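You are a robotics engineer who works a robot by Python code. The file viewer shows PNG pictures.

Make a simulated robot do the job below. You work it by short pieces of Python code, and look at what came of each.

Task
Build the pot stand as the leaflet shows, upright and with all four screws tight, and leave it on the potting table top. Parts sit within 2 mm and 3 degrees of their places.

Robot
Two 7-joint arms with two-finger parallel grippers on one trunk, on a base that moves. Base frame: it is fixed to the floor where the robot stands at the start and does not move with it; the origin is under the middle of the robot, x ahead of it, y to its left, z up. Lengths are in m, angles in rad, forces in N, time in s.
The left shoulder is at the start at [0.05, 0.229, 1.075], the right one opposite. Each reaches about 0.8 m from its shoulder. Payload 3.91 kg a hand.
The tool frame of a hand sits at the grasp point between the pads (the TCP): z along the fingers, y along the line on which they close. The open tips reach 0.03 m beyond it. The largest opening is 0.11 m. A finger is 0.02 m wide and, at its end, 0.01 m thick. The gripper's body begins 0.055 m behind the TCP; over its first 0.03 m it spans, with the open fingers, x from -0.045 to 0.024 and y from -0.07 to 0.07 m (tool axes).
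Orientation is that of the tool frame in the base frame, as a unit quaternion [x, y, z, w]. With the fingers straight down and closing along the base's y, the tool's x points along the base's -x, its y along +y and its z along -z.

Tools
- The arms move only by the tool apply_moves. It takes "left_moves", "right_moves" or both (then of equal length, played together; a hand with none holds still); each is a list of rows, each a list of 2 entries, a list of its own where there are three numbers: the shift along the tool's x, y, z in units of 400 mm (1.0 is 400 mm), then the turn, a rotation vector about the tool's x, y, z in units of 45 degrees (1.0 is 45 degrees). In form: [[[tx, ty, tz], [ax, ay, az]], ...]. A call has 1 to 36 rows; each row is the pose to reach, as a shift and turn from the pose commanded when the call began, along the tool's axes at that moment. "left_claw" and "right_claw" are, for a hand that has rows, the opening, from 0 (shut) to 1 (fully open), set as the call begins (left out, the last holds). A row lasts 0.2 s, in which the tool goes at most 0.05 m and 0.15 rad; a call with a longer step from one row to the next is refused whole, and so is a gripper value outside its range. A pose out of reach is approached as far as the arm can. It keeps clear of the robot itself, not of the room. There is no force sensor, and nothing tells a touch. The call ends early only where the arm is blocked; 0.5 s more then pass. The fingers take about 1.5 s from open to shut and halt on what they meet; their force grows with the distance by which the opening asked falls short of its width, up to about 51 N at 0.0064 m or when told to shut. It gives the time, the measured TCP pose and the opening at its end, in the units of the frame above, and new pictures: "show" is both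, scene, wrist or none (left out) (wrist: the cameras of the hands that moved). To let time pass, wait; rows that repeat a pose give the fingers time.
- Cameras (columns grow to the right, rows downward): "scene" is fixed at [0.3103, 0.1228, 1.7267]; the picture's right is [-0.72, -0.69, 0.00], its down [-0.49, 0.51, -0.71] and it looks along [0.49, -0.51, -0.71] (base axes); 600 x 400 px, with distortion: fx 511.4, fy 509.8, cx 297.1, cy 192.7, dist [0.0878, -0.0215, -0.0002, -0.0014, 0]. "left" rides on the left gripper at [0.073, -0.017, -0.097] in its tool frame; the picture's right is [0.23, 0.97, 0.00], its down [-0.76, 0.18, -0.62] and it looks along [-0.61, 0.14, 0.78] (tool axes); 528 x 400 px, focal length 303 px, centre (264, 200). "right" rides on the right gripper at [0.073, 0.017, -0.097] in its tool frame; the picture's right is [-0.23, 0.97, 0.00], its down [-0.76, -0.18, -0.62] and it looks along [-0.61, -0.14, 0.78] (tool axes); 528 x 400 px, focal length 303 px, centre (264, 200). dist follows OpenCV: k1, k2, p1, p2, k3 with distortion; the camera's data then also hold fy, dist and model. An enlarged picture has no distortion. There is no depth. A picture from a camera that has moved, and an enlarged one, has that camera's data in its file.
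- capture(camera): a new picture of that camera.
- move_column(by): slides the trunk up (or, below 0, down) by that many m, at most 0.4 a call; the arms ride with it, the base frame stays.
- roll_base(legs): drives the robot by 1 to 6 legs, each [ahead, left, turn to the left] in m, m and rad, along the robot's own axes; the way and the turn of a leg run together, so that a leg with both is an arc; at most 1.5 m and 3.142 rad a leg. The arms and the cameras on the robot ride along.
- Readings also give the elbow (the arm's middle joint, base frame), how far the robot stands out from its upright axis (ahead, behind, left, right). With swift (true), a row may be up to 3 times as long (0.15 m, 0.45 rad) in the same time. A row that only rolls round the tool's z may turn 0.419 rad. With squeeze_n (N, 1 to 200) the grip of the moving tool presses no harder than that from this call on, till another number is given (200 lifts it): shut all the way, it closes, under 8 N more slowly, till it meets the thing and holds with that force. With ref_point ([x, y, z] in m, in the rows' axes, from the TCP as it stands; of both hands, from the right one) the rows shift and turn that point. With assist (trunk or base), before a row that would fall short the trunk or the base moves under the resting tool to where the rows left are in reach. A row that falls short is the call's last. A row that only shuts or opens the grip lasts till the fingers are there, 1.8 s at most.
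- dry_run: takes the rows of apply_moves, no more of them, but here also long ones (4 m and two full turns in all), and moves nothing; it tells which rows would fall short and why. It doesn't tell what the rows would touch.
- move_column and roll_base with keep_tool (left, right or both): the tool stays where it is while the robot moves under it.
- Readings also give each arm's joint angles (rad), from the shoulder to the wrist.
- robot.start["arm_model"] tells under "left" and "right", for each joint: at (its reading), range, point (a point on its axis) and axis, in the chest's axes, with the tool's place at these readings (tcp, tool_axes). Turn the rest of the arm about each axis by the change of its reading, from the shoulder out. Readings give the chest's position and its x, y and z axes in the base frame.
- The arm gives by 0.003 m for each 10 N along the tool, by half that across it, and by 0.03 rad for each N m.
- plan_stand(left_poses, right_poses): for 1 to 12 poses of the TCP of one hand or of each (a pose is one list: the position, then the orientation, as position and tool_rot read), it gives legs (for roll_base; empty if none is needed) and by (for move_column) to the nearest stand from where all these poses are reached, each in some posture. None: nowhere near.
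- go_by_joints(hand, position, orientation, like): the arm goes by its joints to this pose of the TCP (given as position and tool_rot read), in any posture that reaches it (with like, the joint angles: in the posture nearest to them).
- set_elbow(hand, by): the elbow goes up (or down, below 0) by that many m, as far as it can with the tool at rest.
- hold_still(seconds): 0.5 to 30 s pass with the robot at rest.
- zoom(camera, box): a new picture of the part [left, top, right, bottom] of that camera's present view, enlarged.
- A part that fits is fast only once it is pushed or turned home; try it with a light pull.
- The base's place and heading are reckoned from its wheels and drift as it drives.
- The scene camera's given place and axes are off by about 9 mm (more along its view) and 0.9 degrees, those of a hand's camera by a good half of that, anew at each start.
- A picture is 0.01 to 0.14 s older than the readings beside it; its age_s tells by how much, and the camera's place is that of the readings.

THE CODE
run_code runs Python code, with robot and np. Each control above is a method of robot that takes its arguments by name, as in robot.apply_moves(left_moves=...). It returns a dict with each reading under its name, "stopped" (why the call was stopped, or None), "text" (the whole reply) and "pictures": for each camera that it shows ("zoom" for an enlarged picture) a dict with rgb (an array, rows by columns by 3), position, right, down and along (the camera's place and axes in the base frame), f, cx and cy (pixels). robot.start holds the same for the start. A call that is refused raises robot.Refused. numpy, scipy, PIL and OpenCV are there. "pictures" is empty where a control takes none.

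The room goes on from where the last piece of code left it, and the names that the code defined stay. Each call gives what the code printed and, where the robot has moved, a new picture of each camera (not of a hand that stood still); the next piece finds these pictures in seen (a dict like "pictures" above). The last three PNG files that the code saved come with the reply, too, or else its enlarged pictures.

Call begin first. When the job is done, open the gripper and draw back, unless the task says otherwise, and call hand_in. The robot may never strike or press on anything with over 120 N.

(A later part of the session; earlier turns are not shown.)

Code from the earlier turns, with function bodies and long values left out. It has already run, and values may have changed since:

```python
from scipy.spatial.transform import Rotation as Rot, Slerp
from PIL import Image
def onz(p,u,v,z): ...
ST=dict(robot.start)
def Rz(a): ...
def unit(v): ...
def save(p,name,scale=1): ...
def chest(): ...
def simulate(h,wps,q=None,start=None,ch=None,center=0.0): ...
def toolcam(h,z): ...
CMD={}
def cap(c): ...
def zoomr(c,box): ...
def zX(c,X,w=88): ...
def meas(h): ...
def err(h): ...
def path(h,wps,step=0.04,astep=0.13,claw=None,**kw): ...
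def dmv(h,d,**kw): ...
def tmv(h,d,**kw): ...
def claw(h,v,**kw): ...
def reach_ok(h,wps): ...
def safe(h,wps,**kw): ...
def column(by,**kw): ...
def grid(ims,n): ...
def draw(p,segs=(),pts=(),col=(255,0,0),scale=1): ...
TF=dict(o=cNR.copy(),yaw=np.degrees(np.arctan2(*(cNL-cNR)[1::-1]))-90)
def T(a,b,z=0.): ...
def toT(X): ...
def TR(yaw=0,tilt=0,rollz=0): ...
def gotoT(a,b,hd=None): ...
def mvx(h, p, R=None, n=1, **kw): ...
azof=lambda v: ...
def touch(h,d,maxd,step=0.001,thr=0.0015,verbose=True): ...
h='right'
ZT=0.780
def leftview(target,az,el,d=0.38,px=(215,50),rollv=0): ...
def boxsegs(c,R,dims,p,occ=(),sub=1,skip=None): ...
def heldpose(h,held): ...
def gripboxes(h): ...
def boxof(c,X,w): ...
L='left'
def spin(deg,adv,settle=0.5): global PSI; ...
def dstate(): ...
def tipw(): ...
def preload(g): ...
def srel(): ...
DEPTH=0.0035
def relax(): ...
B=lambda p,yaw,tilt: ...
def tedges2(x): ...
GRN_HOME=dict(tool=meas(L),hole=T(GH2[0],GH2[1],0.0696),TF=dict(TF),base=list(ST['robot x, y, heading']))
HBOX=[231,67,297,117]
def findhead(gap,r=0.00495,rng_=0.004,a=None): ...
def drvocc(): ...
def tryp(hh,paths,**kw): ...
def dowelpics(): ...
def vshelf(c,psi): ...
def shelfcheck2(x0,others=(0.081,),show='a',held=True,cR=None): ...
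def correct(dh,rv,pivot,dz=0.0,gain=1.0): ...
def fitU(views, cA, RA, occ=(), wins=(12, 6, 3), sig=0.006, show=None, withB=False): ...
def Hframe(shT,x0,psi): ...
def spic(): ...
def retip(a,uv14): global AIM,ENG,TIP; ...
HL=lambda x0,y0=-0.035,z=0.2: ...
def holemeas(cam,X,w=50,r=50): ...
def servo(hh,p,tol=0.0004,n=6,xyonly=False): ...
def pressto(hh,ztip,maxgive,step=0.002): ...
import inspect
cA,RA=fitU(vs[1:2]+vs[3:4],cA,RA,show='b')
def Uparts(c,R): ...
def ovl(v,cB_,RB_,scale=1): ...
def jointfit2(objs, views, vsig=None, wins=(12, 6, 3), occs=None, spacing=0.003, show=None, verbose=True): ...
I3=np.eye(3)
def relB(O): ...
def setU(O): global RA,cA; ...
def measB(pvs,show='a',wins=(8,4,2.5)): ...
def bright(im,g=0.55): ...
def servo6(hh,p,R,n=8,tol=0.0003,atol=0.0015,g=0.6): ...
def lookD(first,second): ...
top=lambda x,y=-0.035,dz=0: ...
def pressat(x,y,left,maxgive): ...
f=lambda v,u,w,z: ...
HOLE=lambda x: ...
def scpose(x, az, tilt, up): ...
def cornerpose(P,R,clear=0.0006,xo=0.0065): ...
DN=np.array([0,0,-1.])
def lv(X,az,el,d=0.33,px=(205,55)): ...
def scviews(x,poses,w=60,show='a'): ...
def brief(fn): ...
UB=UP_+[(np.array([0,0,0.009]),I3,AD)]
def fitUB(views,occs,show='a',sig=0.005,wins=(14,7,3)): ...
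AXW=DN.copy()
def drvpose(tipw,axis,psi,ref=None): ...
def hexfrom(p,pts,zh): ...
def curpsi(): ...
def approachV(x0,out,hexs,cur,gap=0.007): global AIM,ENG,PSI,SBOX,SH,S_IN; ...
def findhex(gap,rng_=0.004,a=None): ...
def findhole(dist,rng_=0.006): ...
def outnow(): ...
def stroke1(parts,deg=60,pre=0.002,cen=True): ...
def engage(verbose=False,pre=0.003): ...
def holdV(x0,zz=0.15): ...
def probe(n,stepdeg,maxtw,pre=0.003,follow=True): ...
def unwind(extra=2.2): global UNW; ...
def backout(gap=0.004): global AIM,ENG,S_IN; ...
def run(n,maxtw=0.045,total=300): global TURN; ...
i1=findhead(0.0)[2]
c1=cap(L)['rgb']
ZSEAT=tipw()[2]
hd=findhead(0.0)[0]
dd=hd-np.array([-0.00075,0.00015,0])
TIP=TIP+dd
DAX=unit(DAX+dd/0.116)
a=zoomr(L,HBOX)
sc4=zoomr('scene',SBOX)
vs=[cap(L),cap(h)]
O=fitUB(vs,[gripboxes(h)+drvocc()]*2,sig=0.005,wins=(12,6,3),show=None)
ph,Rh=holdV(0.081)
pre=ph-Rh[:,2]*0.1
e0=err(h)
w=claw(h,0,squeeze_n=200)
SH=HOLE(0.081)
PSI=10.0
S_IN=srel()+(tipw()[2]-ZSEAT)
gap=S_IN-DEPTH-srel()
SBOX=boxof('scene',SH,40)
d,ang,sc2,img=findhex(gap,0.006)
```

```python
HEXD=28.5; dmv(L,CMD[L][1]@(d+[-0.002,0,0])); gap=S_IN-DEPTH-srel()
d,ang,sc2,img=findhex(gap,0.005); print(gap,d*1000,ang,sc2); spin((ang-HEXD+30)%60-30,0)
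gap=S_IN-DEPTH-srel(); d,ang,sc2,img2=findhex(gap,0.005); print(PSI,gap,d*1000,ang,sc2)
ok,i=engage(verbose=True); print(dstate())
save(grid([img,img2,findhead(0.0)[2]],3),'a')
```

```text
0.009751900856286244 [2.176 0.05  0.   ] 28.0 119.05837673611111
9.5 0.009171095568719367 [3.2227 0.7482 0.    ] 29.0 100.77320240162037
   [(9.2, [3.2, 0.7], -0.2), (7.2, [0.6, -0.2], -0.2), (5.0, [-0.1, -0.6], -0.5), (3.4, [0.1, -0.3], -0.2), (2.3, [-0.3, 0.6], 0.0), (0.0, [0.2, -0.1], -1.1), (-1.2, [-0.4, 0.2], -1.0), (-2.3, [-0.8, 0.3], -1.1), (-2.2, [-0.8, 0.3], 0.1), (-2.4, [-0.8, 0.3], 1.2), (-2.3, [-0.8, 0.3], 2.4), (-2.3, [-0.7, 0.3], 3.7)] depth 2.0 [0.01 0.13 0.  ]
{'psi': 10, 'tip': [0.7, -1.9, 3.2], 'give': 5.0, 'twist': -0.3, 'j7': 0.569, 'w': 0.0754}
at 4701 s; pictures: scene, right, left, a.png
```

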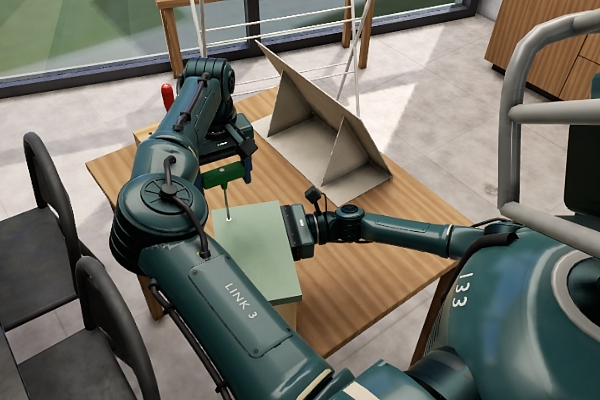

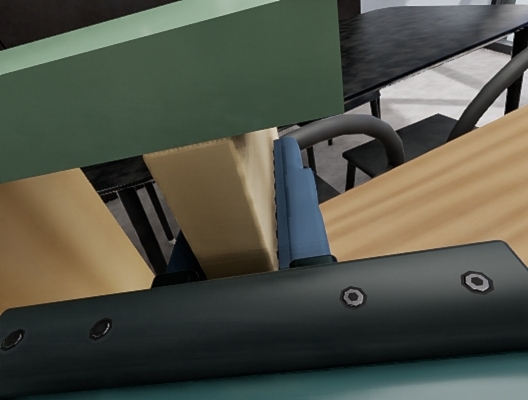

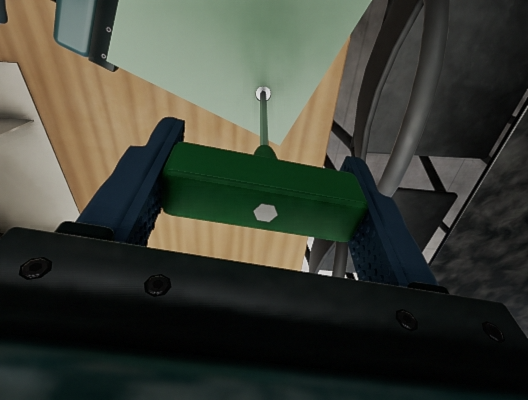

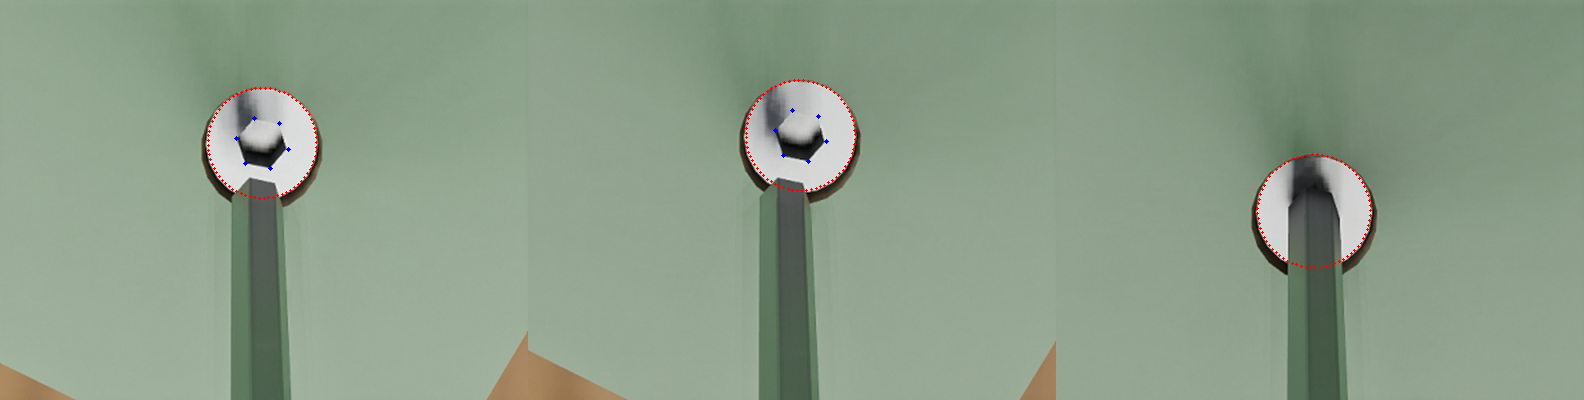

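```python
preload(0.003)
for k in range(10):
    s=probe(1,3,200)
    if s['twist']>=107 or s['w']>=0.0760: break
i1=findhead(0.0)[2]; c1=cap(L)['rgb']
save(grid([i1,c1],2),'a')
```

```text
angle,twist,give,w,holder,hw,lat
(12.0, 4.7, 3.0, 0.0754, 3.5, 0.0177, 3.3)
angle,twist,give,w,holder,hw,lat
(12.4, 35.1, 3.3, 0.0754, 19.3, 0.0177, 1.6)
angle,twist,give,w,holder,hw,lat
(13.0, 59.6, 3.3, 0.0754, 36.1, 0.0177, 1.9)
angle,twist,give,w,holder,hw,lat
(13.6, 84.3, 2.2, 0.0754, 54.2, 0.0177, 3.3)
angle,twist,give,w,holder,hw,lat
(14.7, 98.7, 2.5, 0.0754, 73.0, 0.0177, 2.5)
angle,twist,give,w,holder,hw,lat
(15.8, 117.7, 2.7, 0.0754, 85.9, 0.0177, 3.4)
at 4720 s; pictures: scene, right, left, a.png
```

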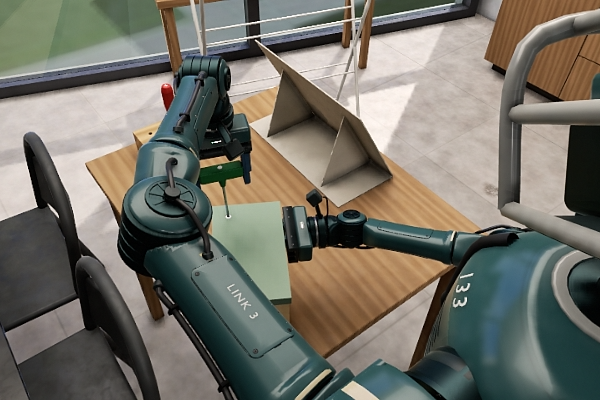

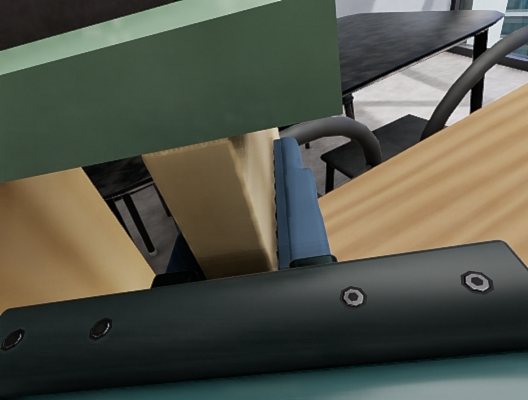

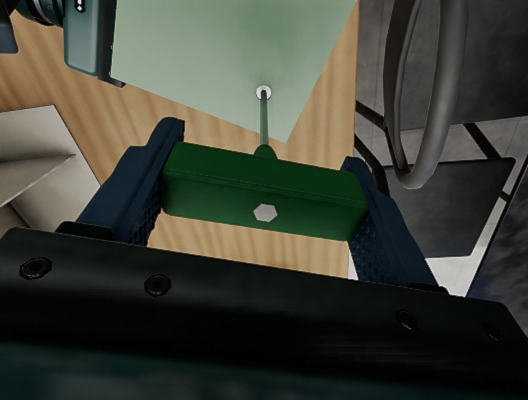

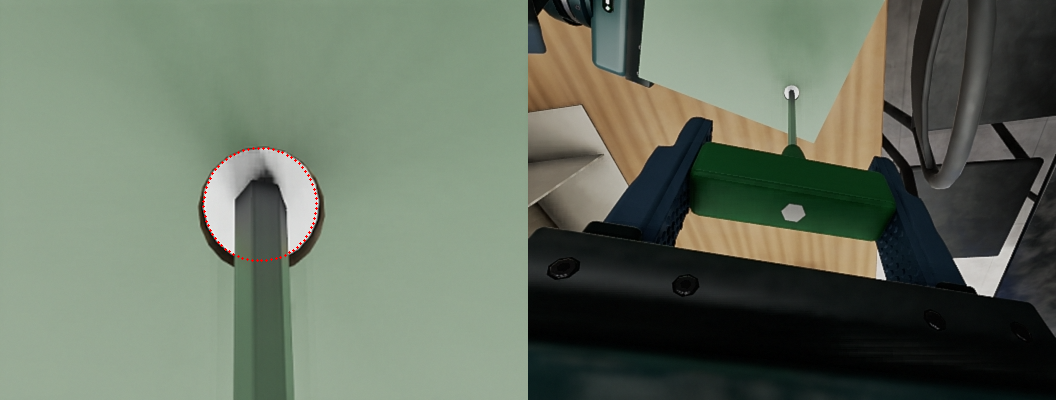

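```python
unwind(1.5); print(dstate(),err(h)); relax(); dmv(L,-AXW*0.012,step=0.003); dmv(L,-AXW*0.05,step=0.015)
sc3=zX('scene',HOLE(0.081),30); a=zoomr(L,HBOX)
claw(h,0.45); tmv(h,[0,0,-0.11],step=0.02)
vs=[cap(L),cap(h)]; oc=[gripboxes(h)+drvocc()]*2
safe(L,[(T(0.13,0.80,0.45),TR(-30,10)),(T(0.08,0.88,0.42),TR(-48,40))]); vs.append(cap(L)); oc.append(gripboxes(h)+drvocc())
O=fitUB(vs,oc,sig=0.005,wins=(12,6,3),show='b'); setU(O); print(toT(cA),azof(RA[:,0])-TF['yaw'])
save(grid([sc3['rgb'],zX('scene',cA+[0,0,0.12],260)['rgb']],2),'a')
```

```text
{'psi': 16, 'tip': [3.1, -5.7, 3.5], 'give': 2.4, 'twist': 11.3, 'j7': 0.44, 'w': 0.0756} (array([ 3.6564, -1.5967, -0.4612]), array([ -0.2862,  -4.2174, -17.6732]))
joint n 925 med 0.12 inl 0.99
moved [ 1.3329 -0.799   0.1181] [-0.0009  0.0272 -0.531 ]
[0.1426 0.5747 0.017 ] -24.344174808038215
at 4738 s; pictures: scene, right, left, b.png, a.png
```

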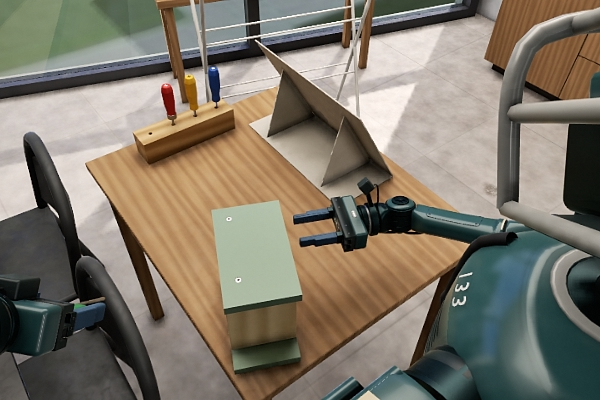

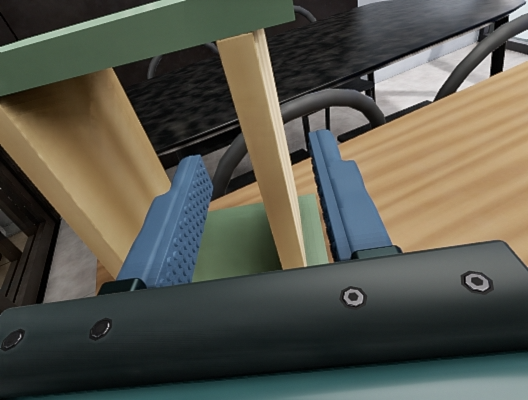

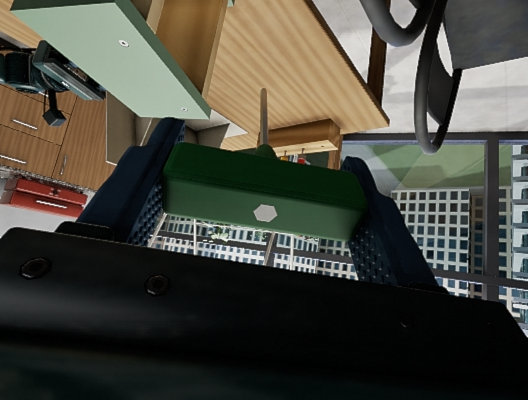

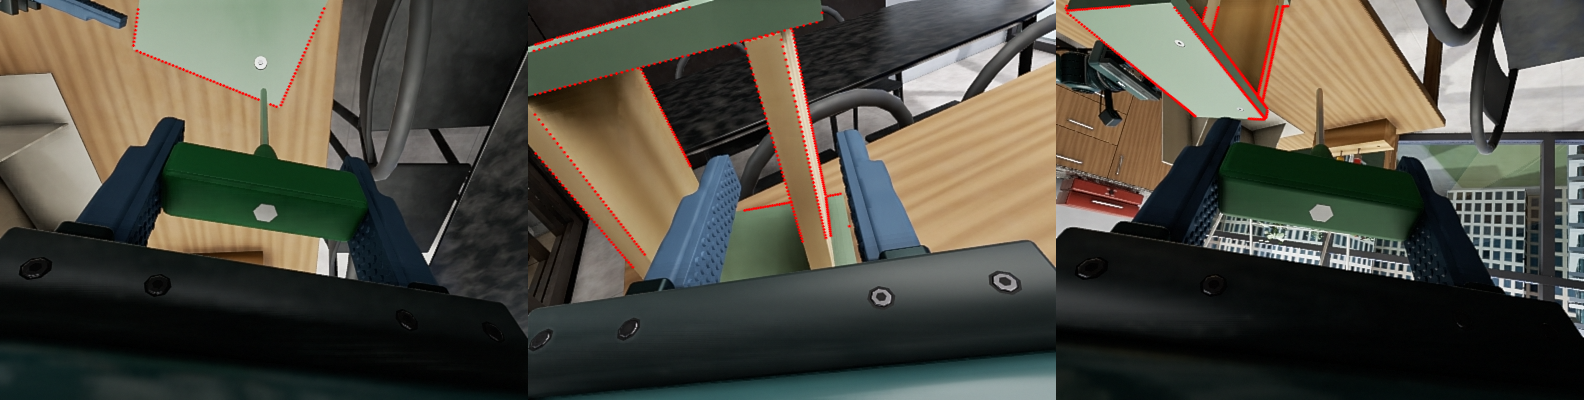

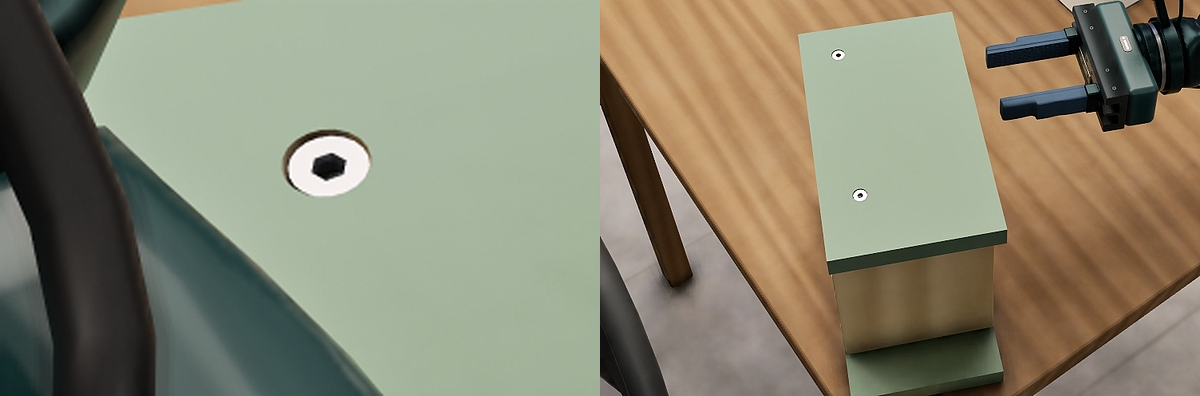

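```python
safe(L,[(T(0.08,0.88,0.53),TR(-48,40))]); safe(h,[(CMD[h][0]+[0,0,0.1],CMD[h][1])]); column(1.16-chest()[0][2])
def upframes(zz=0.125,yy=-0.02,n=18,rollz=0):
    R=Rz(azof(RA[:,1])-TF['yaw'])@TR(0,90,rollz); g=cA+RA@[-0.059,yy,zz]; P0=cA+RA@[0.11,0,-0.018]; F=[]
    for th in np.linspace(0,90,n+1):
        Q=Rot.from_rotvec(RA[:,1]*np.radians(th)).as_matrix(); F.append((P0+Q@(g-P0),Q@R))
    return F
F=upframes(); g0,R0=F[0]; pre=g0-R0[:,2]*0.11; Rb=Rz(azof(RA[:,1])-TF['yaw'])
w=[(pre+[0,0,0.05],Rb@TR(0,90,120)),(pre+[0,0,0.04],Rb@TR(0,90,60)),(pre,R0)]
print(toT(meas(h)[0]),ST['right_joint angles']); print(reach_ok(h,w+F[::3]+[(F[-1][0]-F[-1][1][:,2]*0.1,F[-1][1])]))
q=None
for k in (1,3): print(simulate(h,w[:k]))
for k in (1,7,13,19): print(k,np.round(toT(F[k-1][0]),3),simulate(h,w+F[:k]))
for bk in (0.055,0.15,0.25,0.35): print(bk,toT(F[-1][0]-F[-1][1][:,2]*bk))
v=cap('scene'); print('leaflet top near corner guess',[np.round(toT(onz(v,374,100,ZT+z)),3) for z in (0.24,0.265)])
```

```text
[0.1651 0.4259 0.144 ] [0.492, 0.667, -0.782, 1.606, 2.416, -0.534, 1.527]
(False, 'right hand would fall short: row 10 (row 10: joint 4 at its end (1 is at the shoulder); short by 0.008 m and 0.035 rad; another posture of the arm reaches the last pose; with assist the robot looks for a place from which the rows are in reach)')
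(array([ 0.4941,  0.879 , -1.0688,  2.1742,  1.7833, -0.0292,  1.1471]), np.float64(1.7937586256793755e-06), np.float64(0.33910861582213947))
(array([ 0.0475,  0.5871, -0.6078,  2.0485,  1.7545, -0.408 , -1.2207]), np.float64(3.2456031212660764e-06), np.float64(0.33910861582213947))
1 [0.081 0.581 0.142] (array([ 0.3148,  0.341 , -0.8376,  1.8136,  1.4123, -0.3142, -0.9208]), np.float64(3.2456031212660764e-06), np.float64(0.33910861582213947))
7 [0.166 0.542 0.207] (array([ 0.5033,  0.3115, -0.6549,  1.6931,  1.533 , -0.5363, -0.3732]), np.float64(3.2456031212660764e-06), np.float64(0.33910861582213947))
13 [0.27  0.495 0.217] (array([ 0.7231,  0.2306, -0.5234,  1.2457,  1.8343, -0.7571, -0.1844]), np.float64(3.2456031212660764e-06), np.float64(0.33910861582213947))
19 [0.365 0.452 0.168] (array([ 1.0658,  0.0498, -0.3946,  0.3349,  2.0568, -1.0667, -0.2236]), np.float64(0.014035387033744054), np.float64(0.3))
0.055 [0.3422 0.4021 0.168 ]
0.15 [0.3031 0.3155 0.168 ]
0.25 [0.2618 0.2244 0.168 ]
0.35 [0.2206 0.1333 0.168 ]
leaflet top near corner guess [array([0.35 , 0.084, 0.24 ]), array([0.324, 0.112, 0.265])]
at 4744 s; pictures: scene, right, left
```

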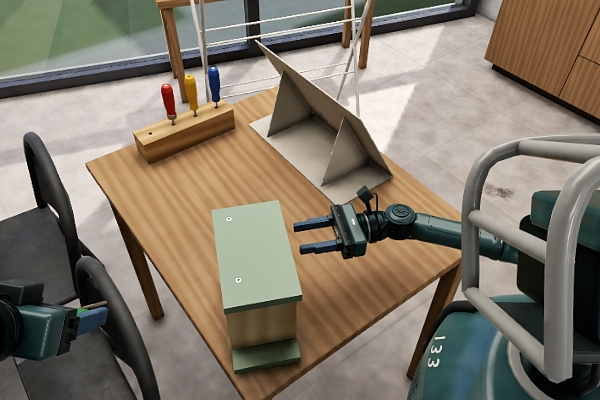

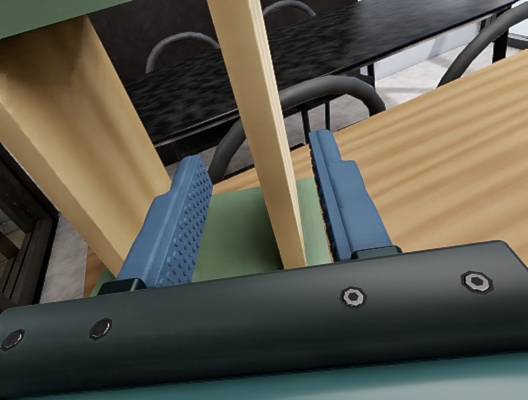

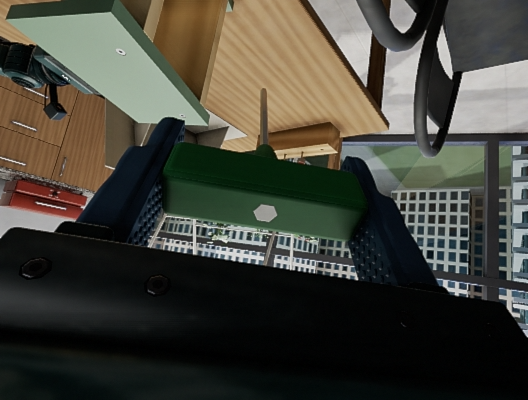

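```python
def airframes(F,endxy=(0.215,0.45),endaz=57):
    az0=azof(RA[:,1])-TF['yaw']; p45=F[9][0]; pe=T(*endxy); G=[]
    for th in np.arange(45,90.1,5):
        t=(th-45)/45; z=ZT-0.001+0.169*np.sin(np.radians(th))+0.143*np.cos(np.radians(th))+0.015
        p=p45+(pe-p45)*t; p[2]=z; G.append((p,TR(az0+(endaz-az0)*t,90,th)))
    return G
G=airframes(F); print(np.abs(G[0][1]-F[9][1]).max(),(G[0][0]-F[9][0])*1000)
full=w+F[:10:3]+G[::3]+[(G[-1][0]-[0,0,0.018],G[-1][1]),(G[-1][0]-[0,0,0.018]-G[-1][1][:,2]*0.1,G[-1][1])]
print(reach_ok(h,full),simulate(h,full))
safe(h,w,step=0.025); mvx(h,pre,R0); print(ST['right_joint angles'])
vs=[cap(L),cap(h)]; O=fitUB(vs,[gripboxes(h)+drvocc()]*2,sig=0.003,wins=(8,4,2.5),show='a')
```

```text
2.220446049250313e-16 [ 0.  0. 15.]
(True, 'every row is in reach') (array([ 0.2055,  0.5827, -0.3237,  1.7583,  1.9505, -0.6303,  0.2995]), np.float64(3.2456031212660764e-06), np.float64(0.33910861582213947))
[0.047, 0.592, -0.613, 2.058, 1.737, -0.394, -1.206]
joint n 819 med 0.19 inl 0.98
moved [ 0.541  -0.6062 -0.3935] [-0.077  -0.0018  0.133 ]
at 4752 s; pictures: scene, right, a.png
```

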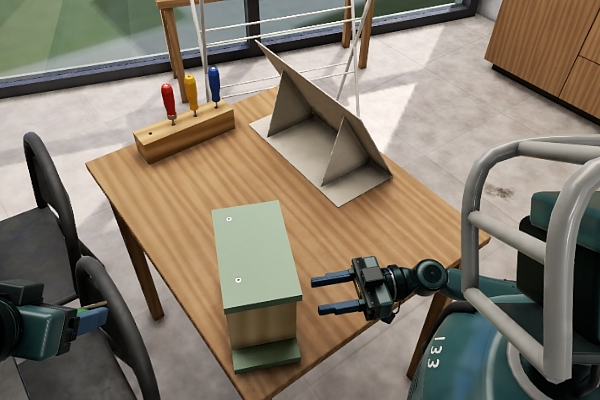

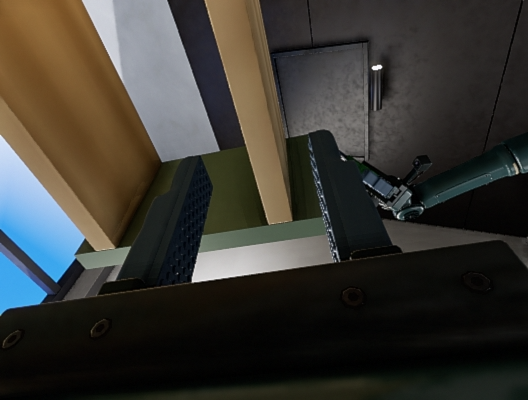

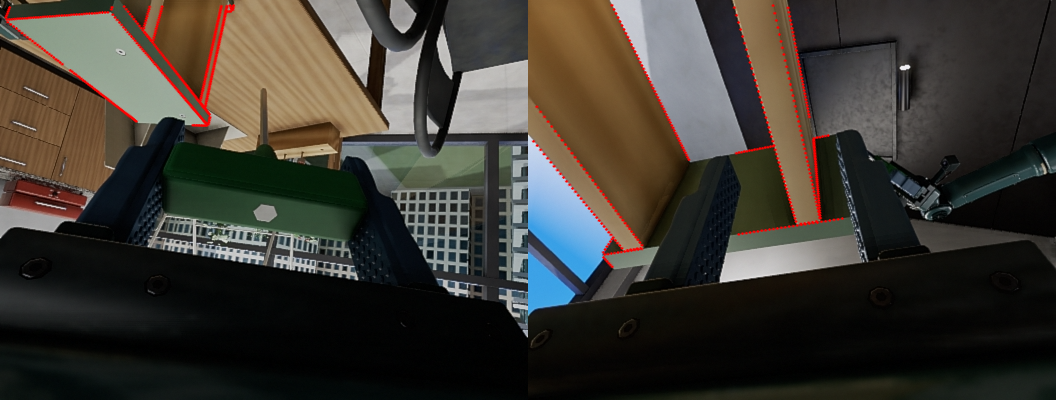

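```python
setU(O); F=upframes(); g0,R0=F[0]
mvx(h,g0-R0[:,2]*0.06,R0,step=0.015); mvx(h,g0,R0,step=0.012); e0=err(h); w_=claw(h,0,squeeze_n=200); print(w_,e0,err(h))
pm,Rm=meas(h); HELDU=(Rm.T@(cA+RA@[0,0,0.2]-pm),Rm.T@RA); off=CMD[h][0]-g0
for k in (1,3,5,7,9):
    r=path(h,[(F[j][0]+off,F[j][1]) for j in range(max(1,k-1),k+1)],step=0.01,astep=0.05); print(k*5,err(h),ST['right_grip_width'])
    if r.get('stopped'): break
v=cap(L); s=cap('scene'); cU,RU=heldpose(h,HELDU)
def Usegs(cU,RU,v): return sum([boxsegs(cU+RU@p,RU@Q,d,v) for p,Q,d in UB],[])
save(grid([draw(v,Usegs(cU,RU,v)),draw(s,Usegs(cU,RU,s))],2),'a')
```

```text
0.0175 (array([0.8344, 0.1901, 0.2107]), array([3.3591, 0.8685, 1.4253])) (array([0.6392, 0.7903, 0.1668]), array([3.2855, 1.7078, 1.1139]))
5 (array([-0.4157, -0.1526, -0.3473]), array([-0.5062,  2.9007,  3.8103])) 0.0175
15 (array([-0.7419, -0.09  ,  0.8355]), array([1.9901, 3.7861, 0.6247])) 0.0175
25 (array([ 0.3099,  0.6253, -0.0193]), array([ 1.1284,  3.2039, -1.0347])) 0.0175
35 (array([0.1954, 0.204 , 0.4525]), array([2.9462, 4.7677, 2.4954])) 0.0175
45 (array([-1.6232, -1.1927,  0.4204]), array([ 6.4918, 10.6634, -2.092 ])) 0.0175
at 4768 s; pictures: scene, right, a.png
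```

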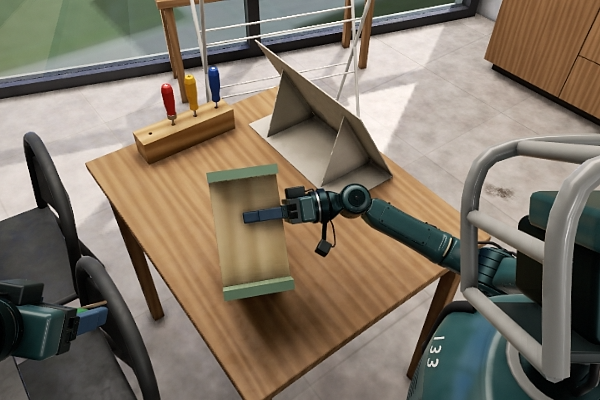

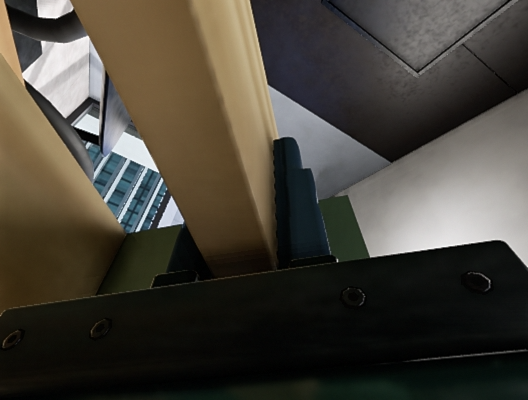

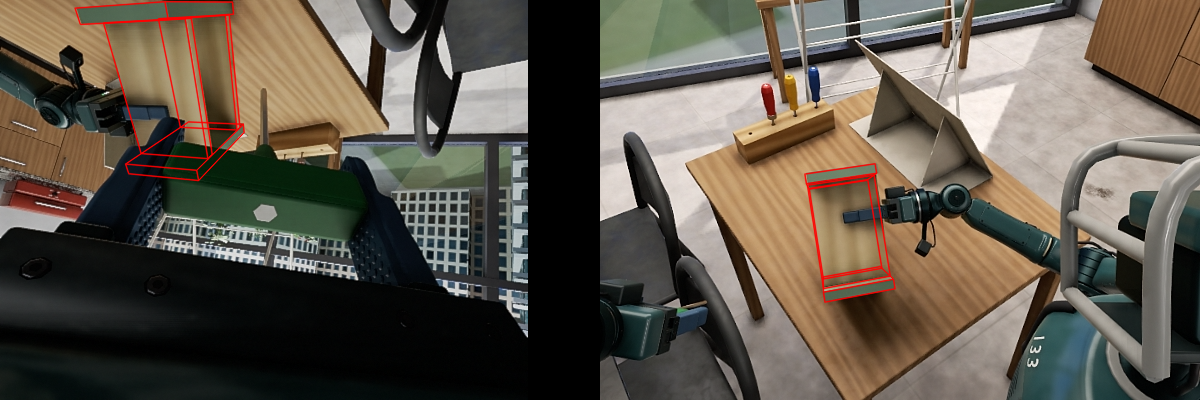

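```python
G=airframes(F)
path(h,[(G[0][0]+off,G[0][1])],step=0.004); print(err(h),ST['right_grip_width'])
path(h,[(p+off,R) for p,R in G[1:]],step=0.01,astep=0.045); print(err(h),ST['right_grip_width'])
cU,RU=heldpose(h,HELDU); vs=[cap(L),cap(h),zX('scene',cU+RU@[0,0,-0.1],260)]
O,V=jointfit2([dict(c=cU,R=RU,parts=UB,sig=[0.003]*3+[0.02]*3)],vs,occs=[gripboxes(h)+drvocc()]*3,show='a',wins=(12,6,3))
cU,RU=O[0]; print('bottom axis',RU[:,0],'corner heights',[round(float((cU+RU@[0.11,y,z])[2]-ZT)*1000,1) for z in(-0.218,0.018) for y in(-0.065,0.065)])
```

```text
(array([-1.0801, -0.6518, -0.8345]), array([ 2.4066, 12.3171, -3.082 ])) 0.0175
(array([-1.5675,  0.5484, -1.5237]), array([-9.8162, -1.3292, -2.4179])) 0.0175
joint n 1315 med 0.17 inl 0.96
bottom axis [ 0.0044 -0.015  -0.9999] corner heights [10.6, 9.5, 13.7, 12.6]
at 4774 s; pictures: scene, right, a.png
```

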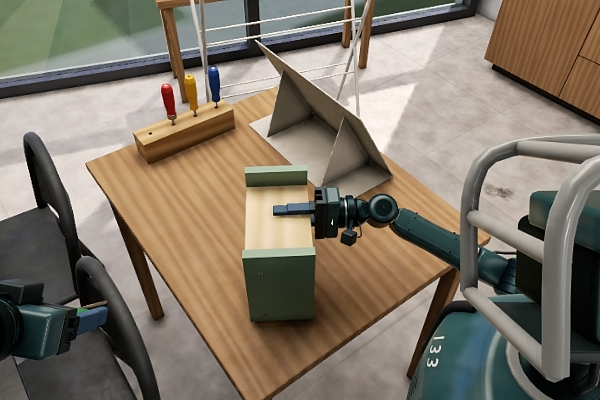

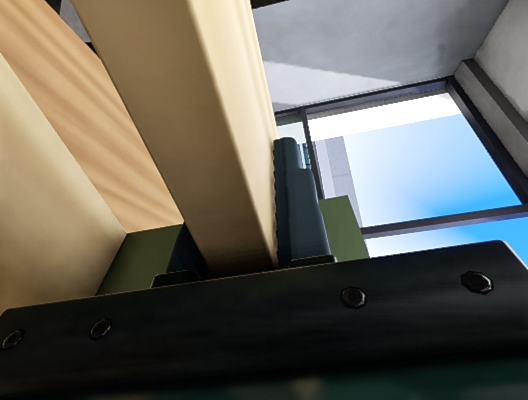

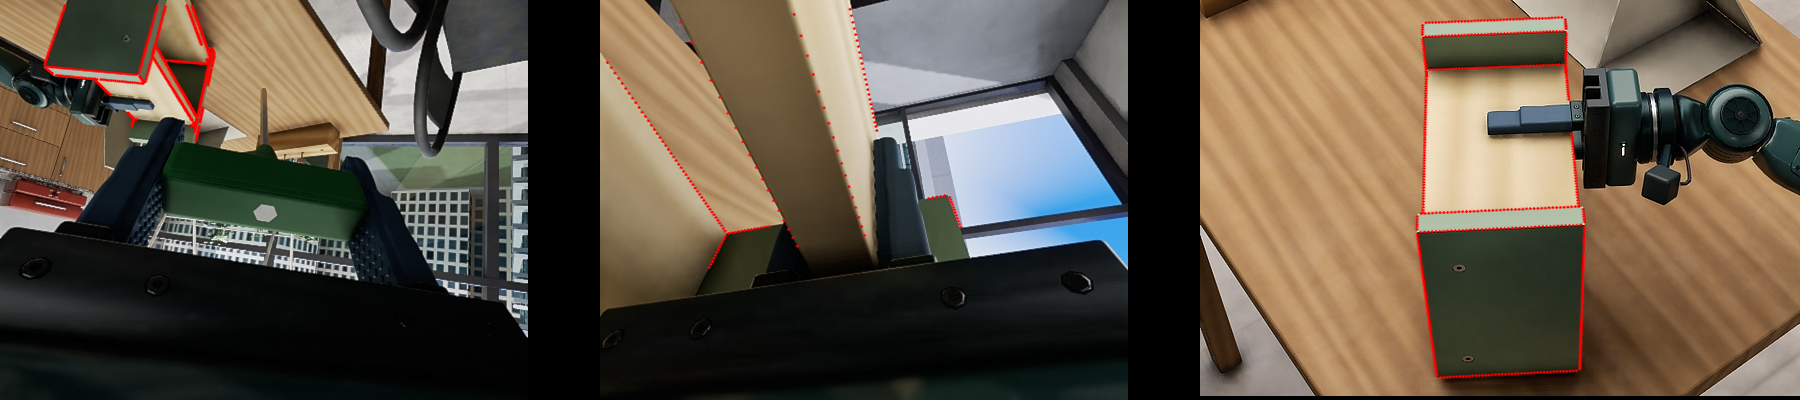

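```python
rv=np.cross(RU[:,0],DN); p,R=CMD[h]; path(h,[(p+[0,0,-0.006],Rot.from_rotvec(rv).as_matrix()@R)],step=0.003)
e,hit=touch(h,DN,0.016,step=0.001,thr=0.0035); print(hit,err(h))
cU,RU=heldpose(h,HELDU); print('corner heights',[round(float((cU+RU@[0.11,y,z])[2]-ZT)*1000,1) for z in(-0.218,0.018) for y in(-0.065,0.065)])
if hit:
    dmv(h,[0,0,0.0015]); claw(h,0.45); tmv(h,[0,0,-0.11],step=0.015)
vs=[cap(L),cap(h),zX('scene',cU+RU@[0,0,-0.1],260)]
O,V=jointfit2([dict(c=cU,R=RU,parts=UB,sig=[0.003]*3+[0.02]*3)],vs,occs=[gripboxes(h)+drvocc()]*3,show='a',wins=(12,6,3))
cU,RU=O[0]; print('bottom axis',RU[:,0],'corners',[np.round(toT(cU+RU@[0.11,y,z]),3).tolist() for z in(-0.218,0.018) for y in(-0.065,0.065)])
```

```text
touch [0.7, 0.8, 0.4, 1.5, 1.0, 0.4, 0.2, 1.1, 1.9, 3.0, 3.9] at [ 0.7872 -0.3334  0.9489]
True (array([-1.7442,  0.1036,  2.6698]), array([-8.9712, -4.9017, -2.3968]))
corner heights [1.0, 1.5, 0.2, 0.7]
joint n 1567 med 0.19 inl 0.95
bottom axis [ 0.0079  0.0008 -1.    ] corners [[0.07, 0.492, -0.001], [0.142, 0.6, -0.0], [0.266, 0.361, 0.0], [0.338, 0.469, 0.001]]
at 4792 s; pictures: scene, right, a.png
```

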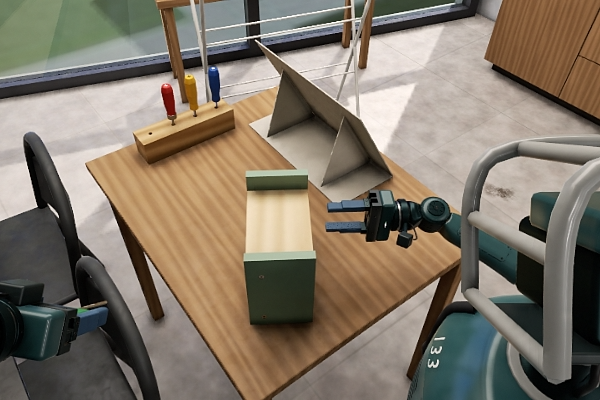

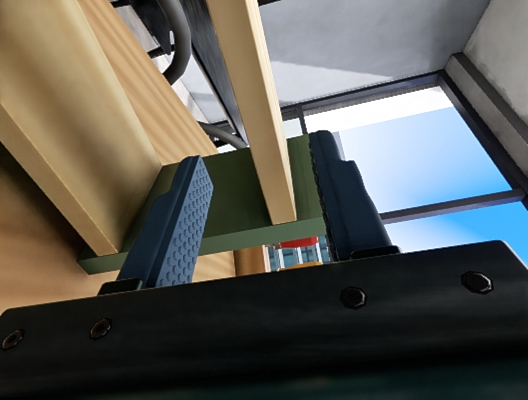

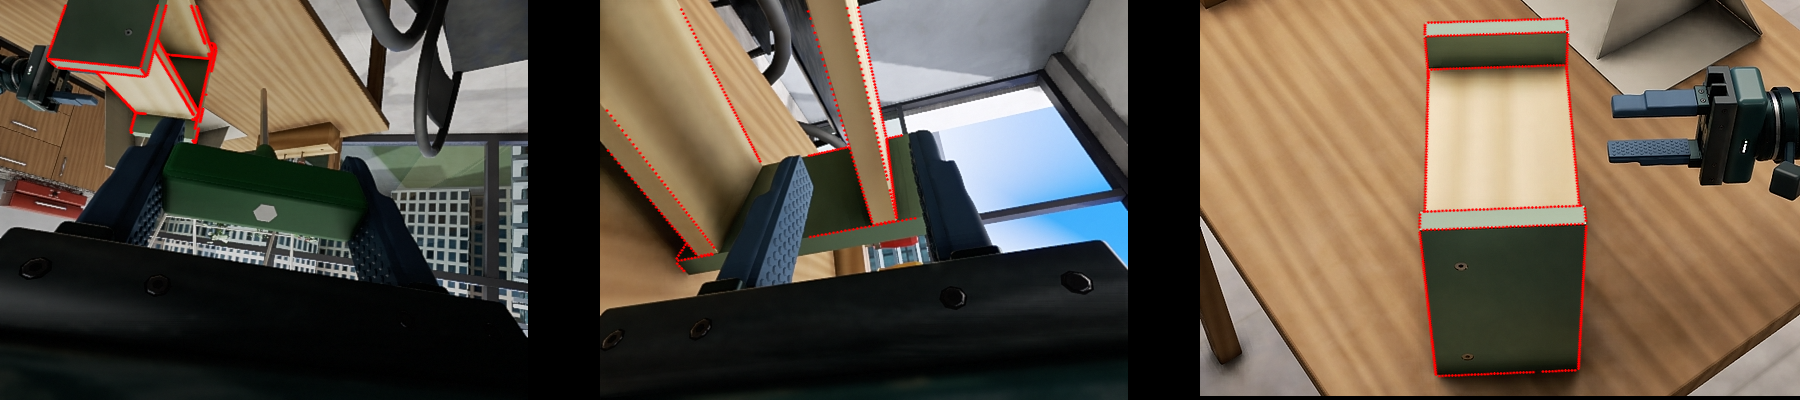

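```python
cen=cU+RU@[0,0,-0.1]; vs=[];oc=[]
def grab(c): vs.append(cap(c)); oc.append(gripboxes(h)+drvocc())
safe(h,[(CMD[h][0]-CMD[h][1][:,2]*0.04+[0,0,0.08],TR(50,80,45))])
for p_,R_ in [(T(0.05,0.25,0.26),TR(52,62,0)),(T(0.0,0.32,0.30),TR(30,45,0))]:
    ok,t=reach_ok(h,[(p_,R_)]); print(ok,t[:100])
    if ok: safe(h,[(p_,R_)]); grab(h)
for az,el in [(-60,25),(-85,25),(-45,45)]:
    pv=leftview(cen,az,el,0.50,(170,55)); ok,t=reach_ok(L,[pv]); tip=toT(pv[0]+pv[1]@TIP); print(ok,np.round(tip,3),np.round(toT(pv[0]),3))
    if ok and tip[2]>0.2: safe(L,[pv]); grab(L); vs.append(zX(L,cen,260)); oc.append(oc[-1])
vs.append(zX('scene',cen,230)); oc.append(oc[-1])
objs=[dict(c=cU+RU@p,R=RU@Q,parts=[(np.zeros(3),I3,d)],sig=[0.003]*3+[0.02]*3) for p,Q,d in UB]
O,V=jointfit2(objs,vs,occs=oc,show='a',wins=(8,4,2.5))
c0,R0_=O[0]
for nm,(c_,R_),(p,Q,d) in zip(['A','lower','upper','B'],O,UB):
    print(nm,np.round((R0_.T@(c_-c0)-(p-UB[0][0]))*1000,1),np.round(np.degrees(Rot.from_matrix(R0_.T@R_@Q.T).as_rotvec()),2))
```

```text
True every row is in reach
False right hand would fall short: row 1 (row 1: joint 4 at its end (1 is at the shoulder); short by 0.049
True [0.131 0.728 0.245] [0.066 0.789 0.319]
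True [0.243 0.735 0.245] [0.21  0.818 0.319]
True [0.113 0.658 0.322] [0.056 0.679 0.421]
joint n 4862 med 0.23 inl 0.94
A [0. 0. 0.] [0. 0. 0.]
lower [ 3.  -2.1  2.3] [-0.38 -0.35 -0.31]
upper [0.5 0.3 0.3] [-0.1   0.14  0.19]
B [ 0.9 -0.8  0.2] [ 0.17 -0.17 -0.36]
at 4802 s; pictures: scene, right, left, a.png
```

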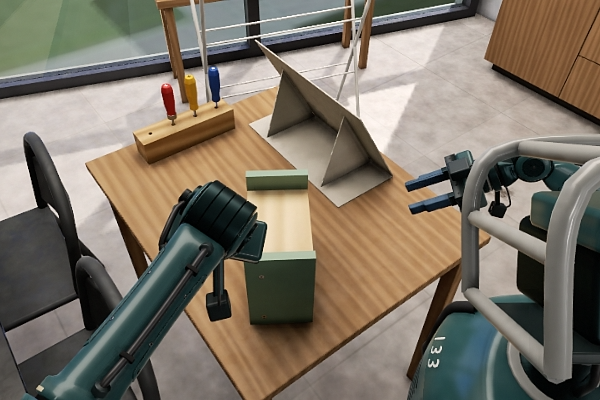

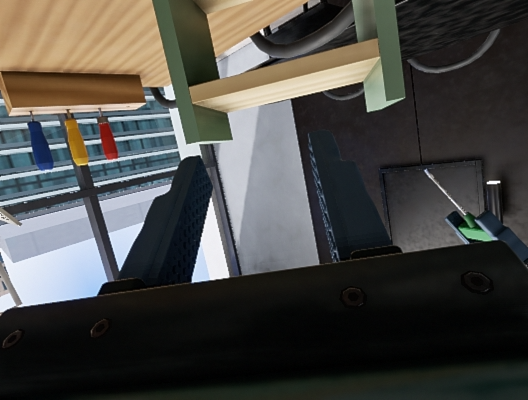

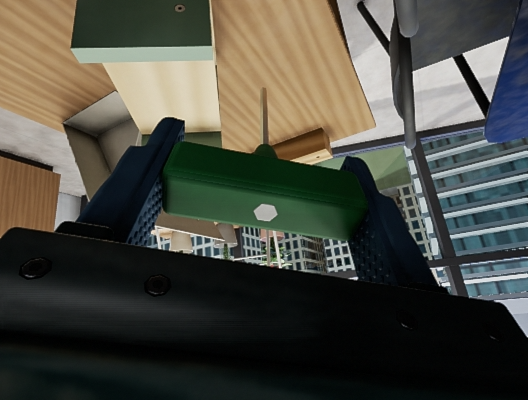

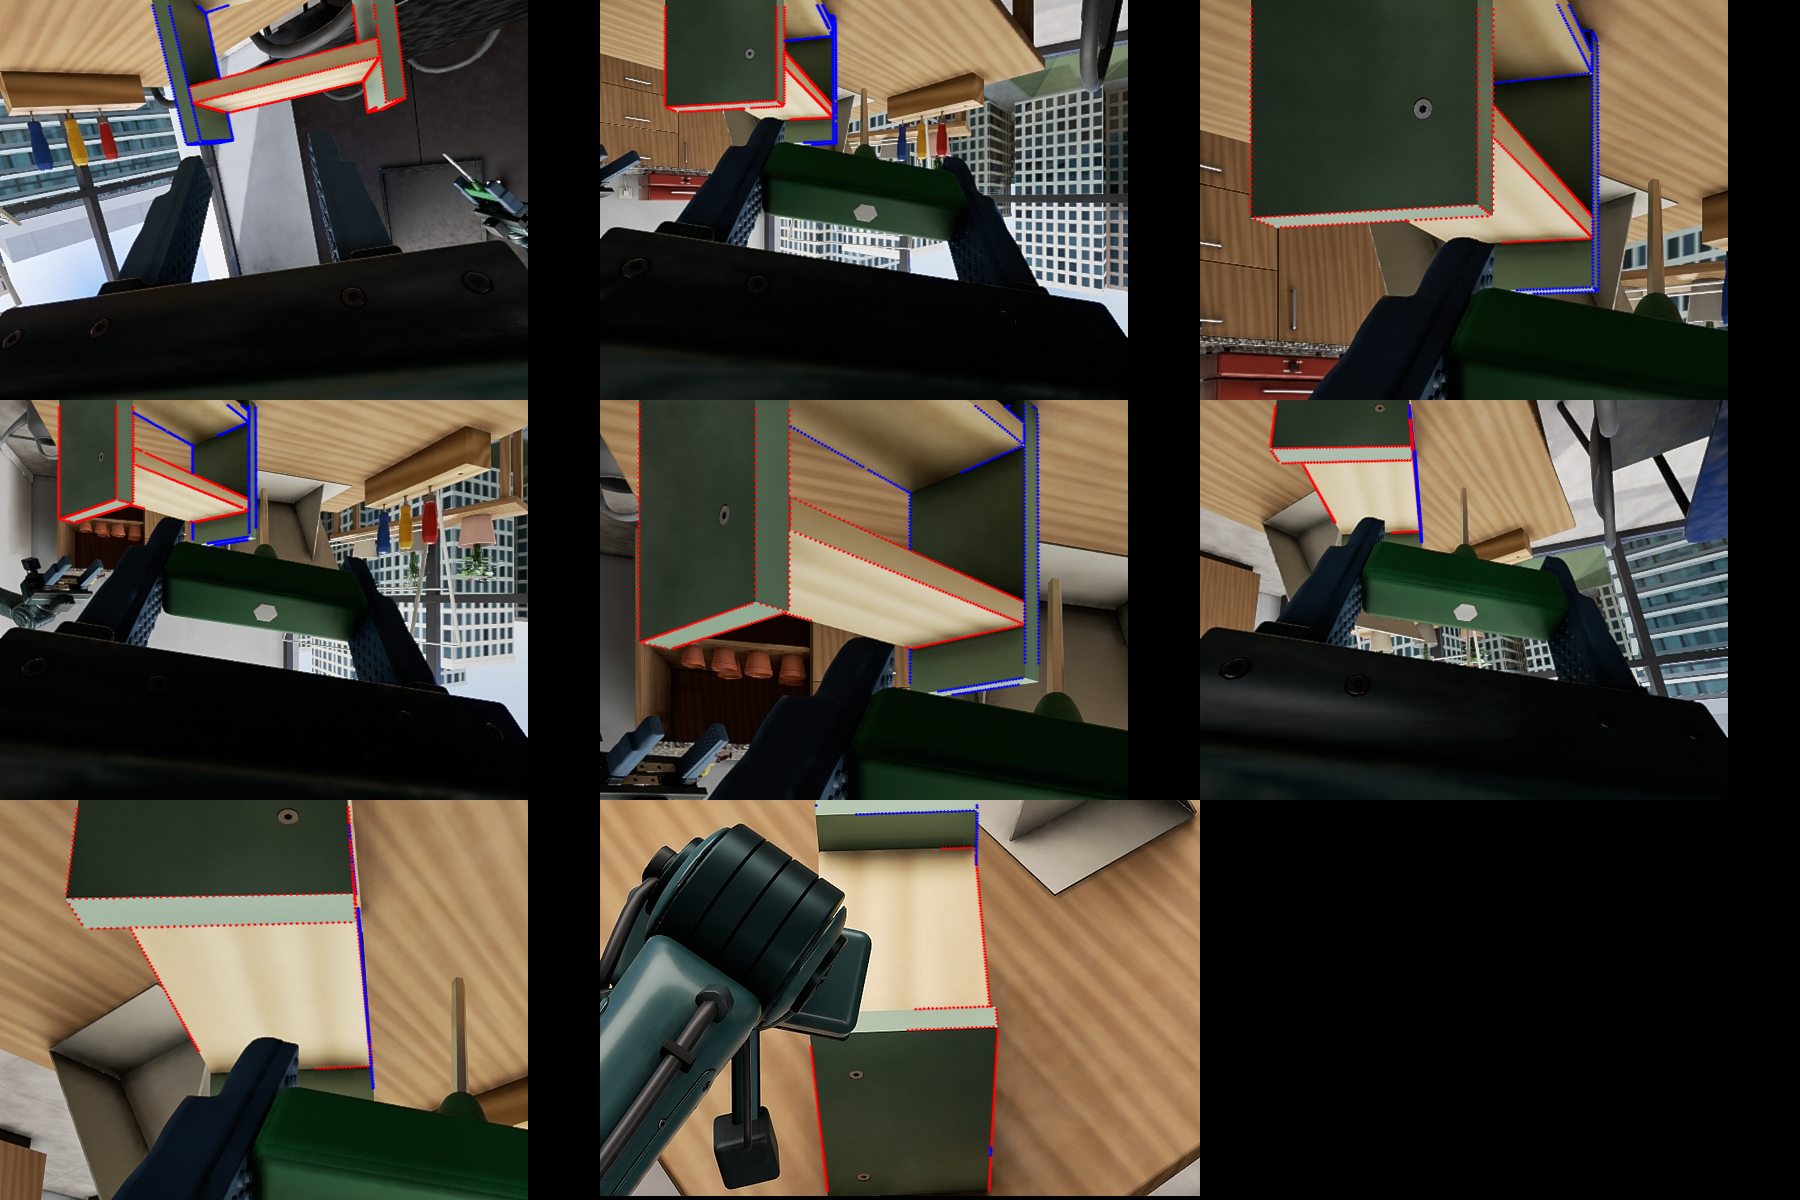

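```python
safe(L,[(T(0.0,0.85,0.48),TR(-45,30))])
vs2=[];oc2=[]; azf=azof(RU[:,1])-TF['yaw']
front=lambda along,dist,z: np.r_[(cen+RU[:,2]*along-RU[:,1]*dist)[:2],ZT+z]
for via,p_,R_ in [([(front(0,0.22,0.2),TR(azf,85,60))],front(0.0,0.20,0.10),TR(azf,85,90)),([],front(-0.04,0.17,0.10),TR(azf,80,90)),([],front(-0.03,0.18,0.11),TR(azf,88,170))]:
    ok,t=reach_ok(h,via+[(p_,R_)]); print(ok,t[:100],np.round(toT(p_),3))
    if ok: safe(h,via+[(p_,R_)],step=0.025); vs2.append(cap(h)); oc2.append(gripboxes(h)+drvocc())
O,V=jointfit2(objs,vs2+vs[:-1],occs=oc2+oc[:-1],show='a',wins=(10,5,2.5))
c0,R0_=O[0]
for nm,(c_,R_),(p,Q,d) in zip(['A','lower','upper','B'],O,UB):
    print(nm,np.round((R0_.T@(c_-c0)-(p-UB[0][0]))*1000,1),np.round(np.degrees(Rot.from_matrix(R0_.T@R_@Q.T).as_rotvec()),2))
im=Image.open('a.png'); im.crop((0,0,im.width,400)).save('a.png')
```

```text
True every row is in reach [0.092 0.314 0.1  ]
True every row is in reach [0.075 0.361 0.1  ]
True every row is in reach [0.078 0.347 0.11 ]
joint n 6088 med 0.2 inl 0.92
A [0. 0. 0.] [0. 0. 0.]
lower [ 0.5 -0.  -0.3] [-0.3   0.27  0.8 ]
upper [ 0.2  0.6 -0.1] [-0.16  0.11  0.14]
B [ 1.  -0.2 -0.6] [ 0.13  0.16 -0.04]
at 4812 s; pictures: scene, right, left, a.png
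```

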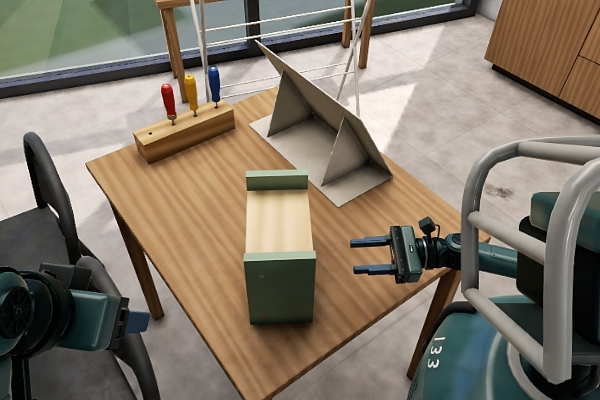

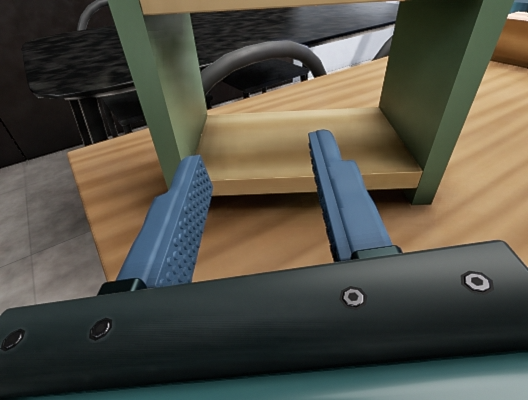

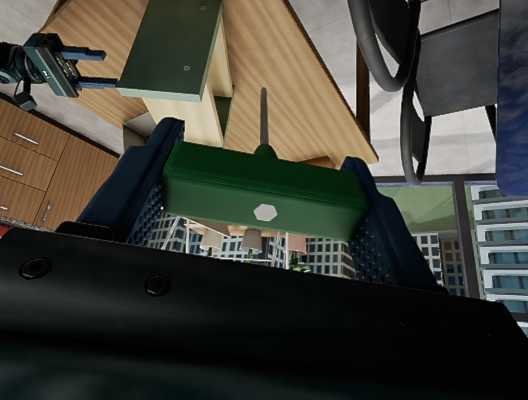

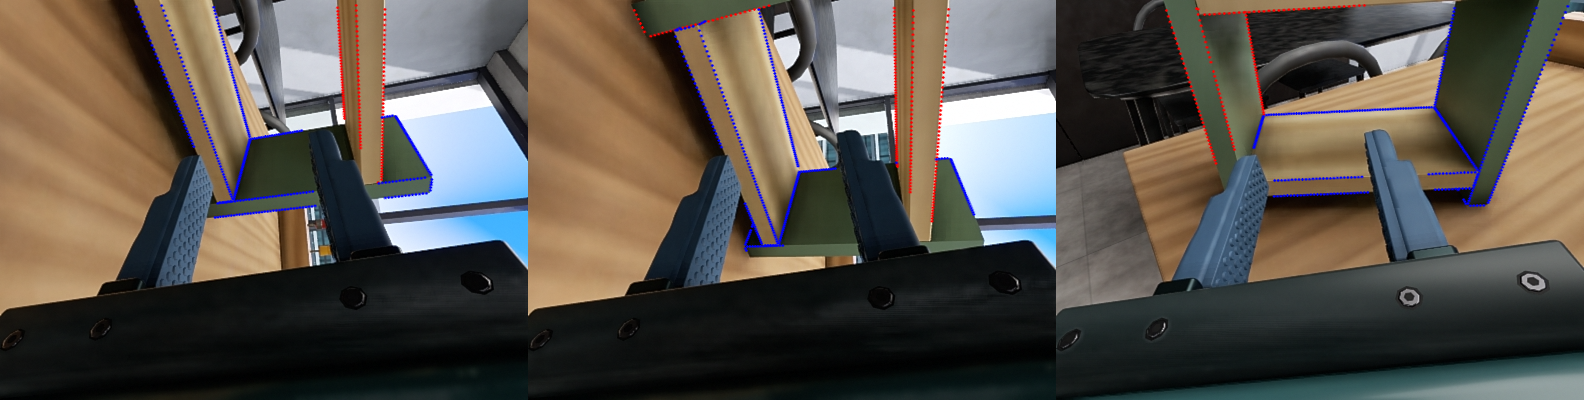

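```python
print(GRN_HOME if 'GRN_HOME' in globals() else None)
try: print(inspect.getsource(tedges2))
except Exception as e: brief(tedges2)
safe(h,[(T(0.05,0.30,0.24),TR(55,85,130))])
column(1.27-chest()[0][2]); r=gotoT(-0.47,0.48)
tryp(h,[[(T(-0.02,0.24,0.36),TR(45,70,60)),(T(-0.05,0.2,0.37),TR(20,35,0)),B([0.36,-0.30,1.15],0,0)],[(T(0.0,0.24,0.36),TR(45,60,70)),B([0.42,-0.30,1.15],0,10)]])
tryp(L,[[B([0.40,0.30,1.22],0,25)],[B([0.42,0.34,1.24],-20,25),B([0.40,0.30,1.22],0,25)]])
print(ST['left_joint angles'],ST['right_joint angles'],toT(meas(L)[0]),toT(meas(h)[0]),chest()[0])
```

```text
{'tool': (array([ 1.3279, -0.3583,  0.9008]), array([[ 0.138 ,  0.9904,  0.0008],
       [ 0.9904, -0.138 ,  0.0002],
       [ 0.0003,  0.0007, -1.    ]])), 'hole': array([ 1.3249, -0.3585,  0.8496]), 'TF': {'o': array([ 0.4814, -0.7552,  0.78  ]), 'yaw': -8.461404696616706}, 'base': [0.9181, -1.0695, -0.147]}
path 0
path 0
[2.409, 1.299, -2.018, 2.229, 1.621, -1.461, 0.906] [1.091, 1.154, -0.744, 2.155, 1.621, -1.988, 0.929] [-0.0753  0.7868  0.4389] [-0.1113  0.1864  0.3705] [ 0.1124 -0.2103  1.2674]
at 4827 s; pictures: scene, right, left
```

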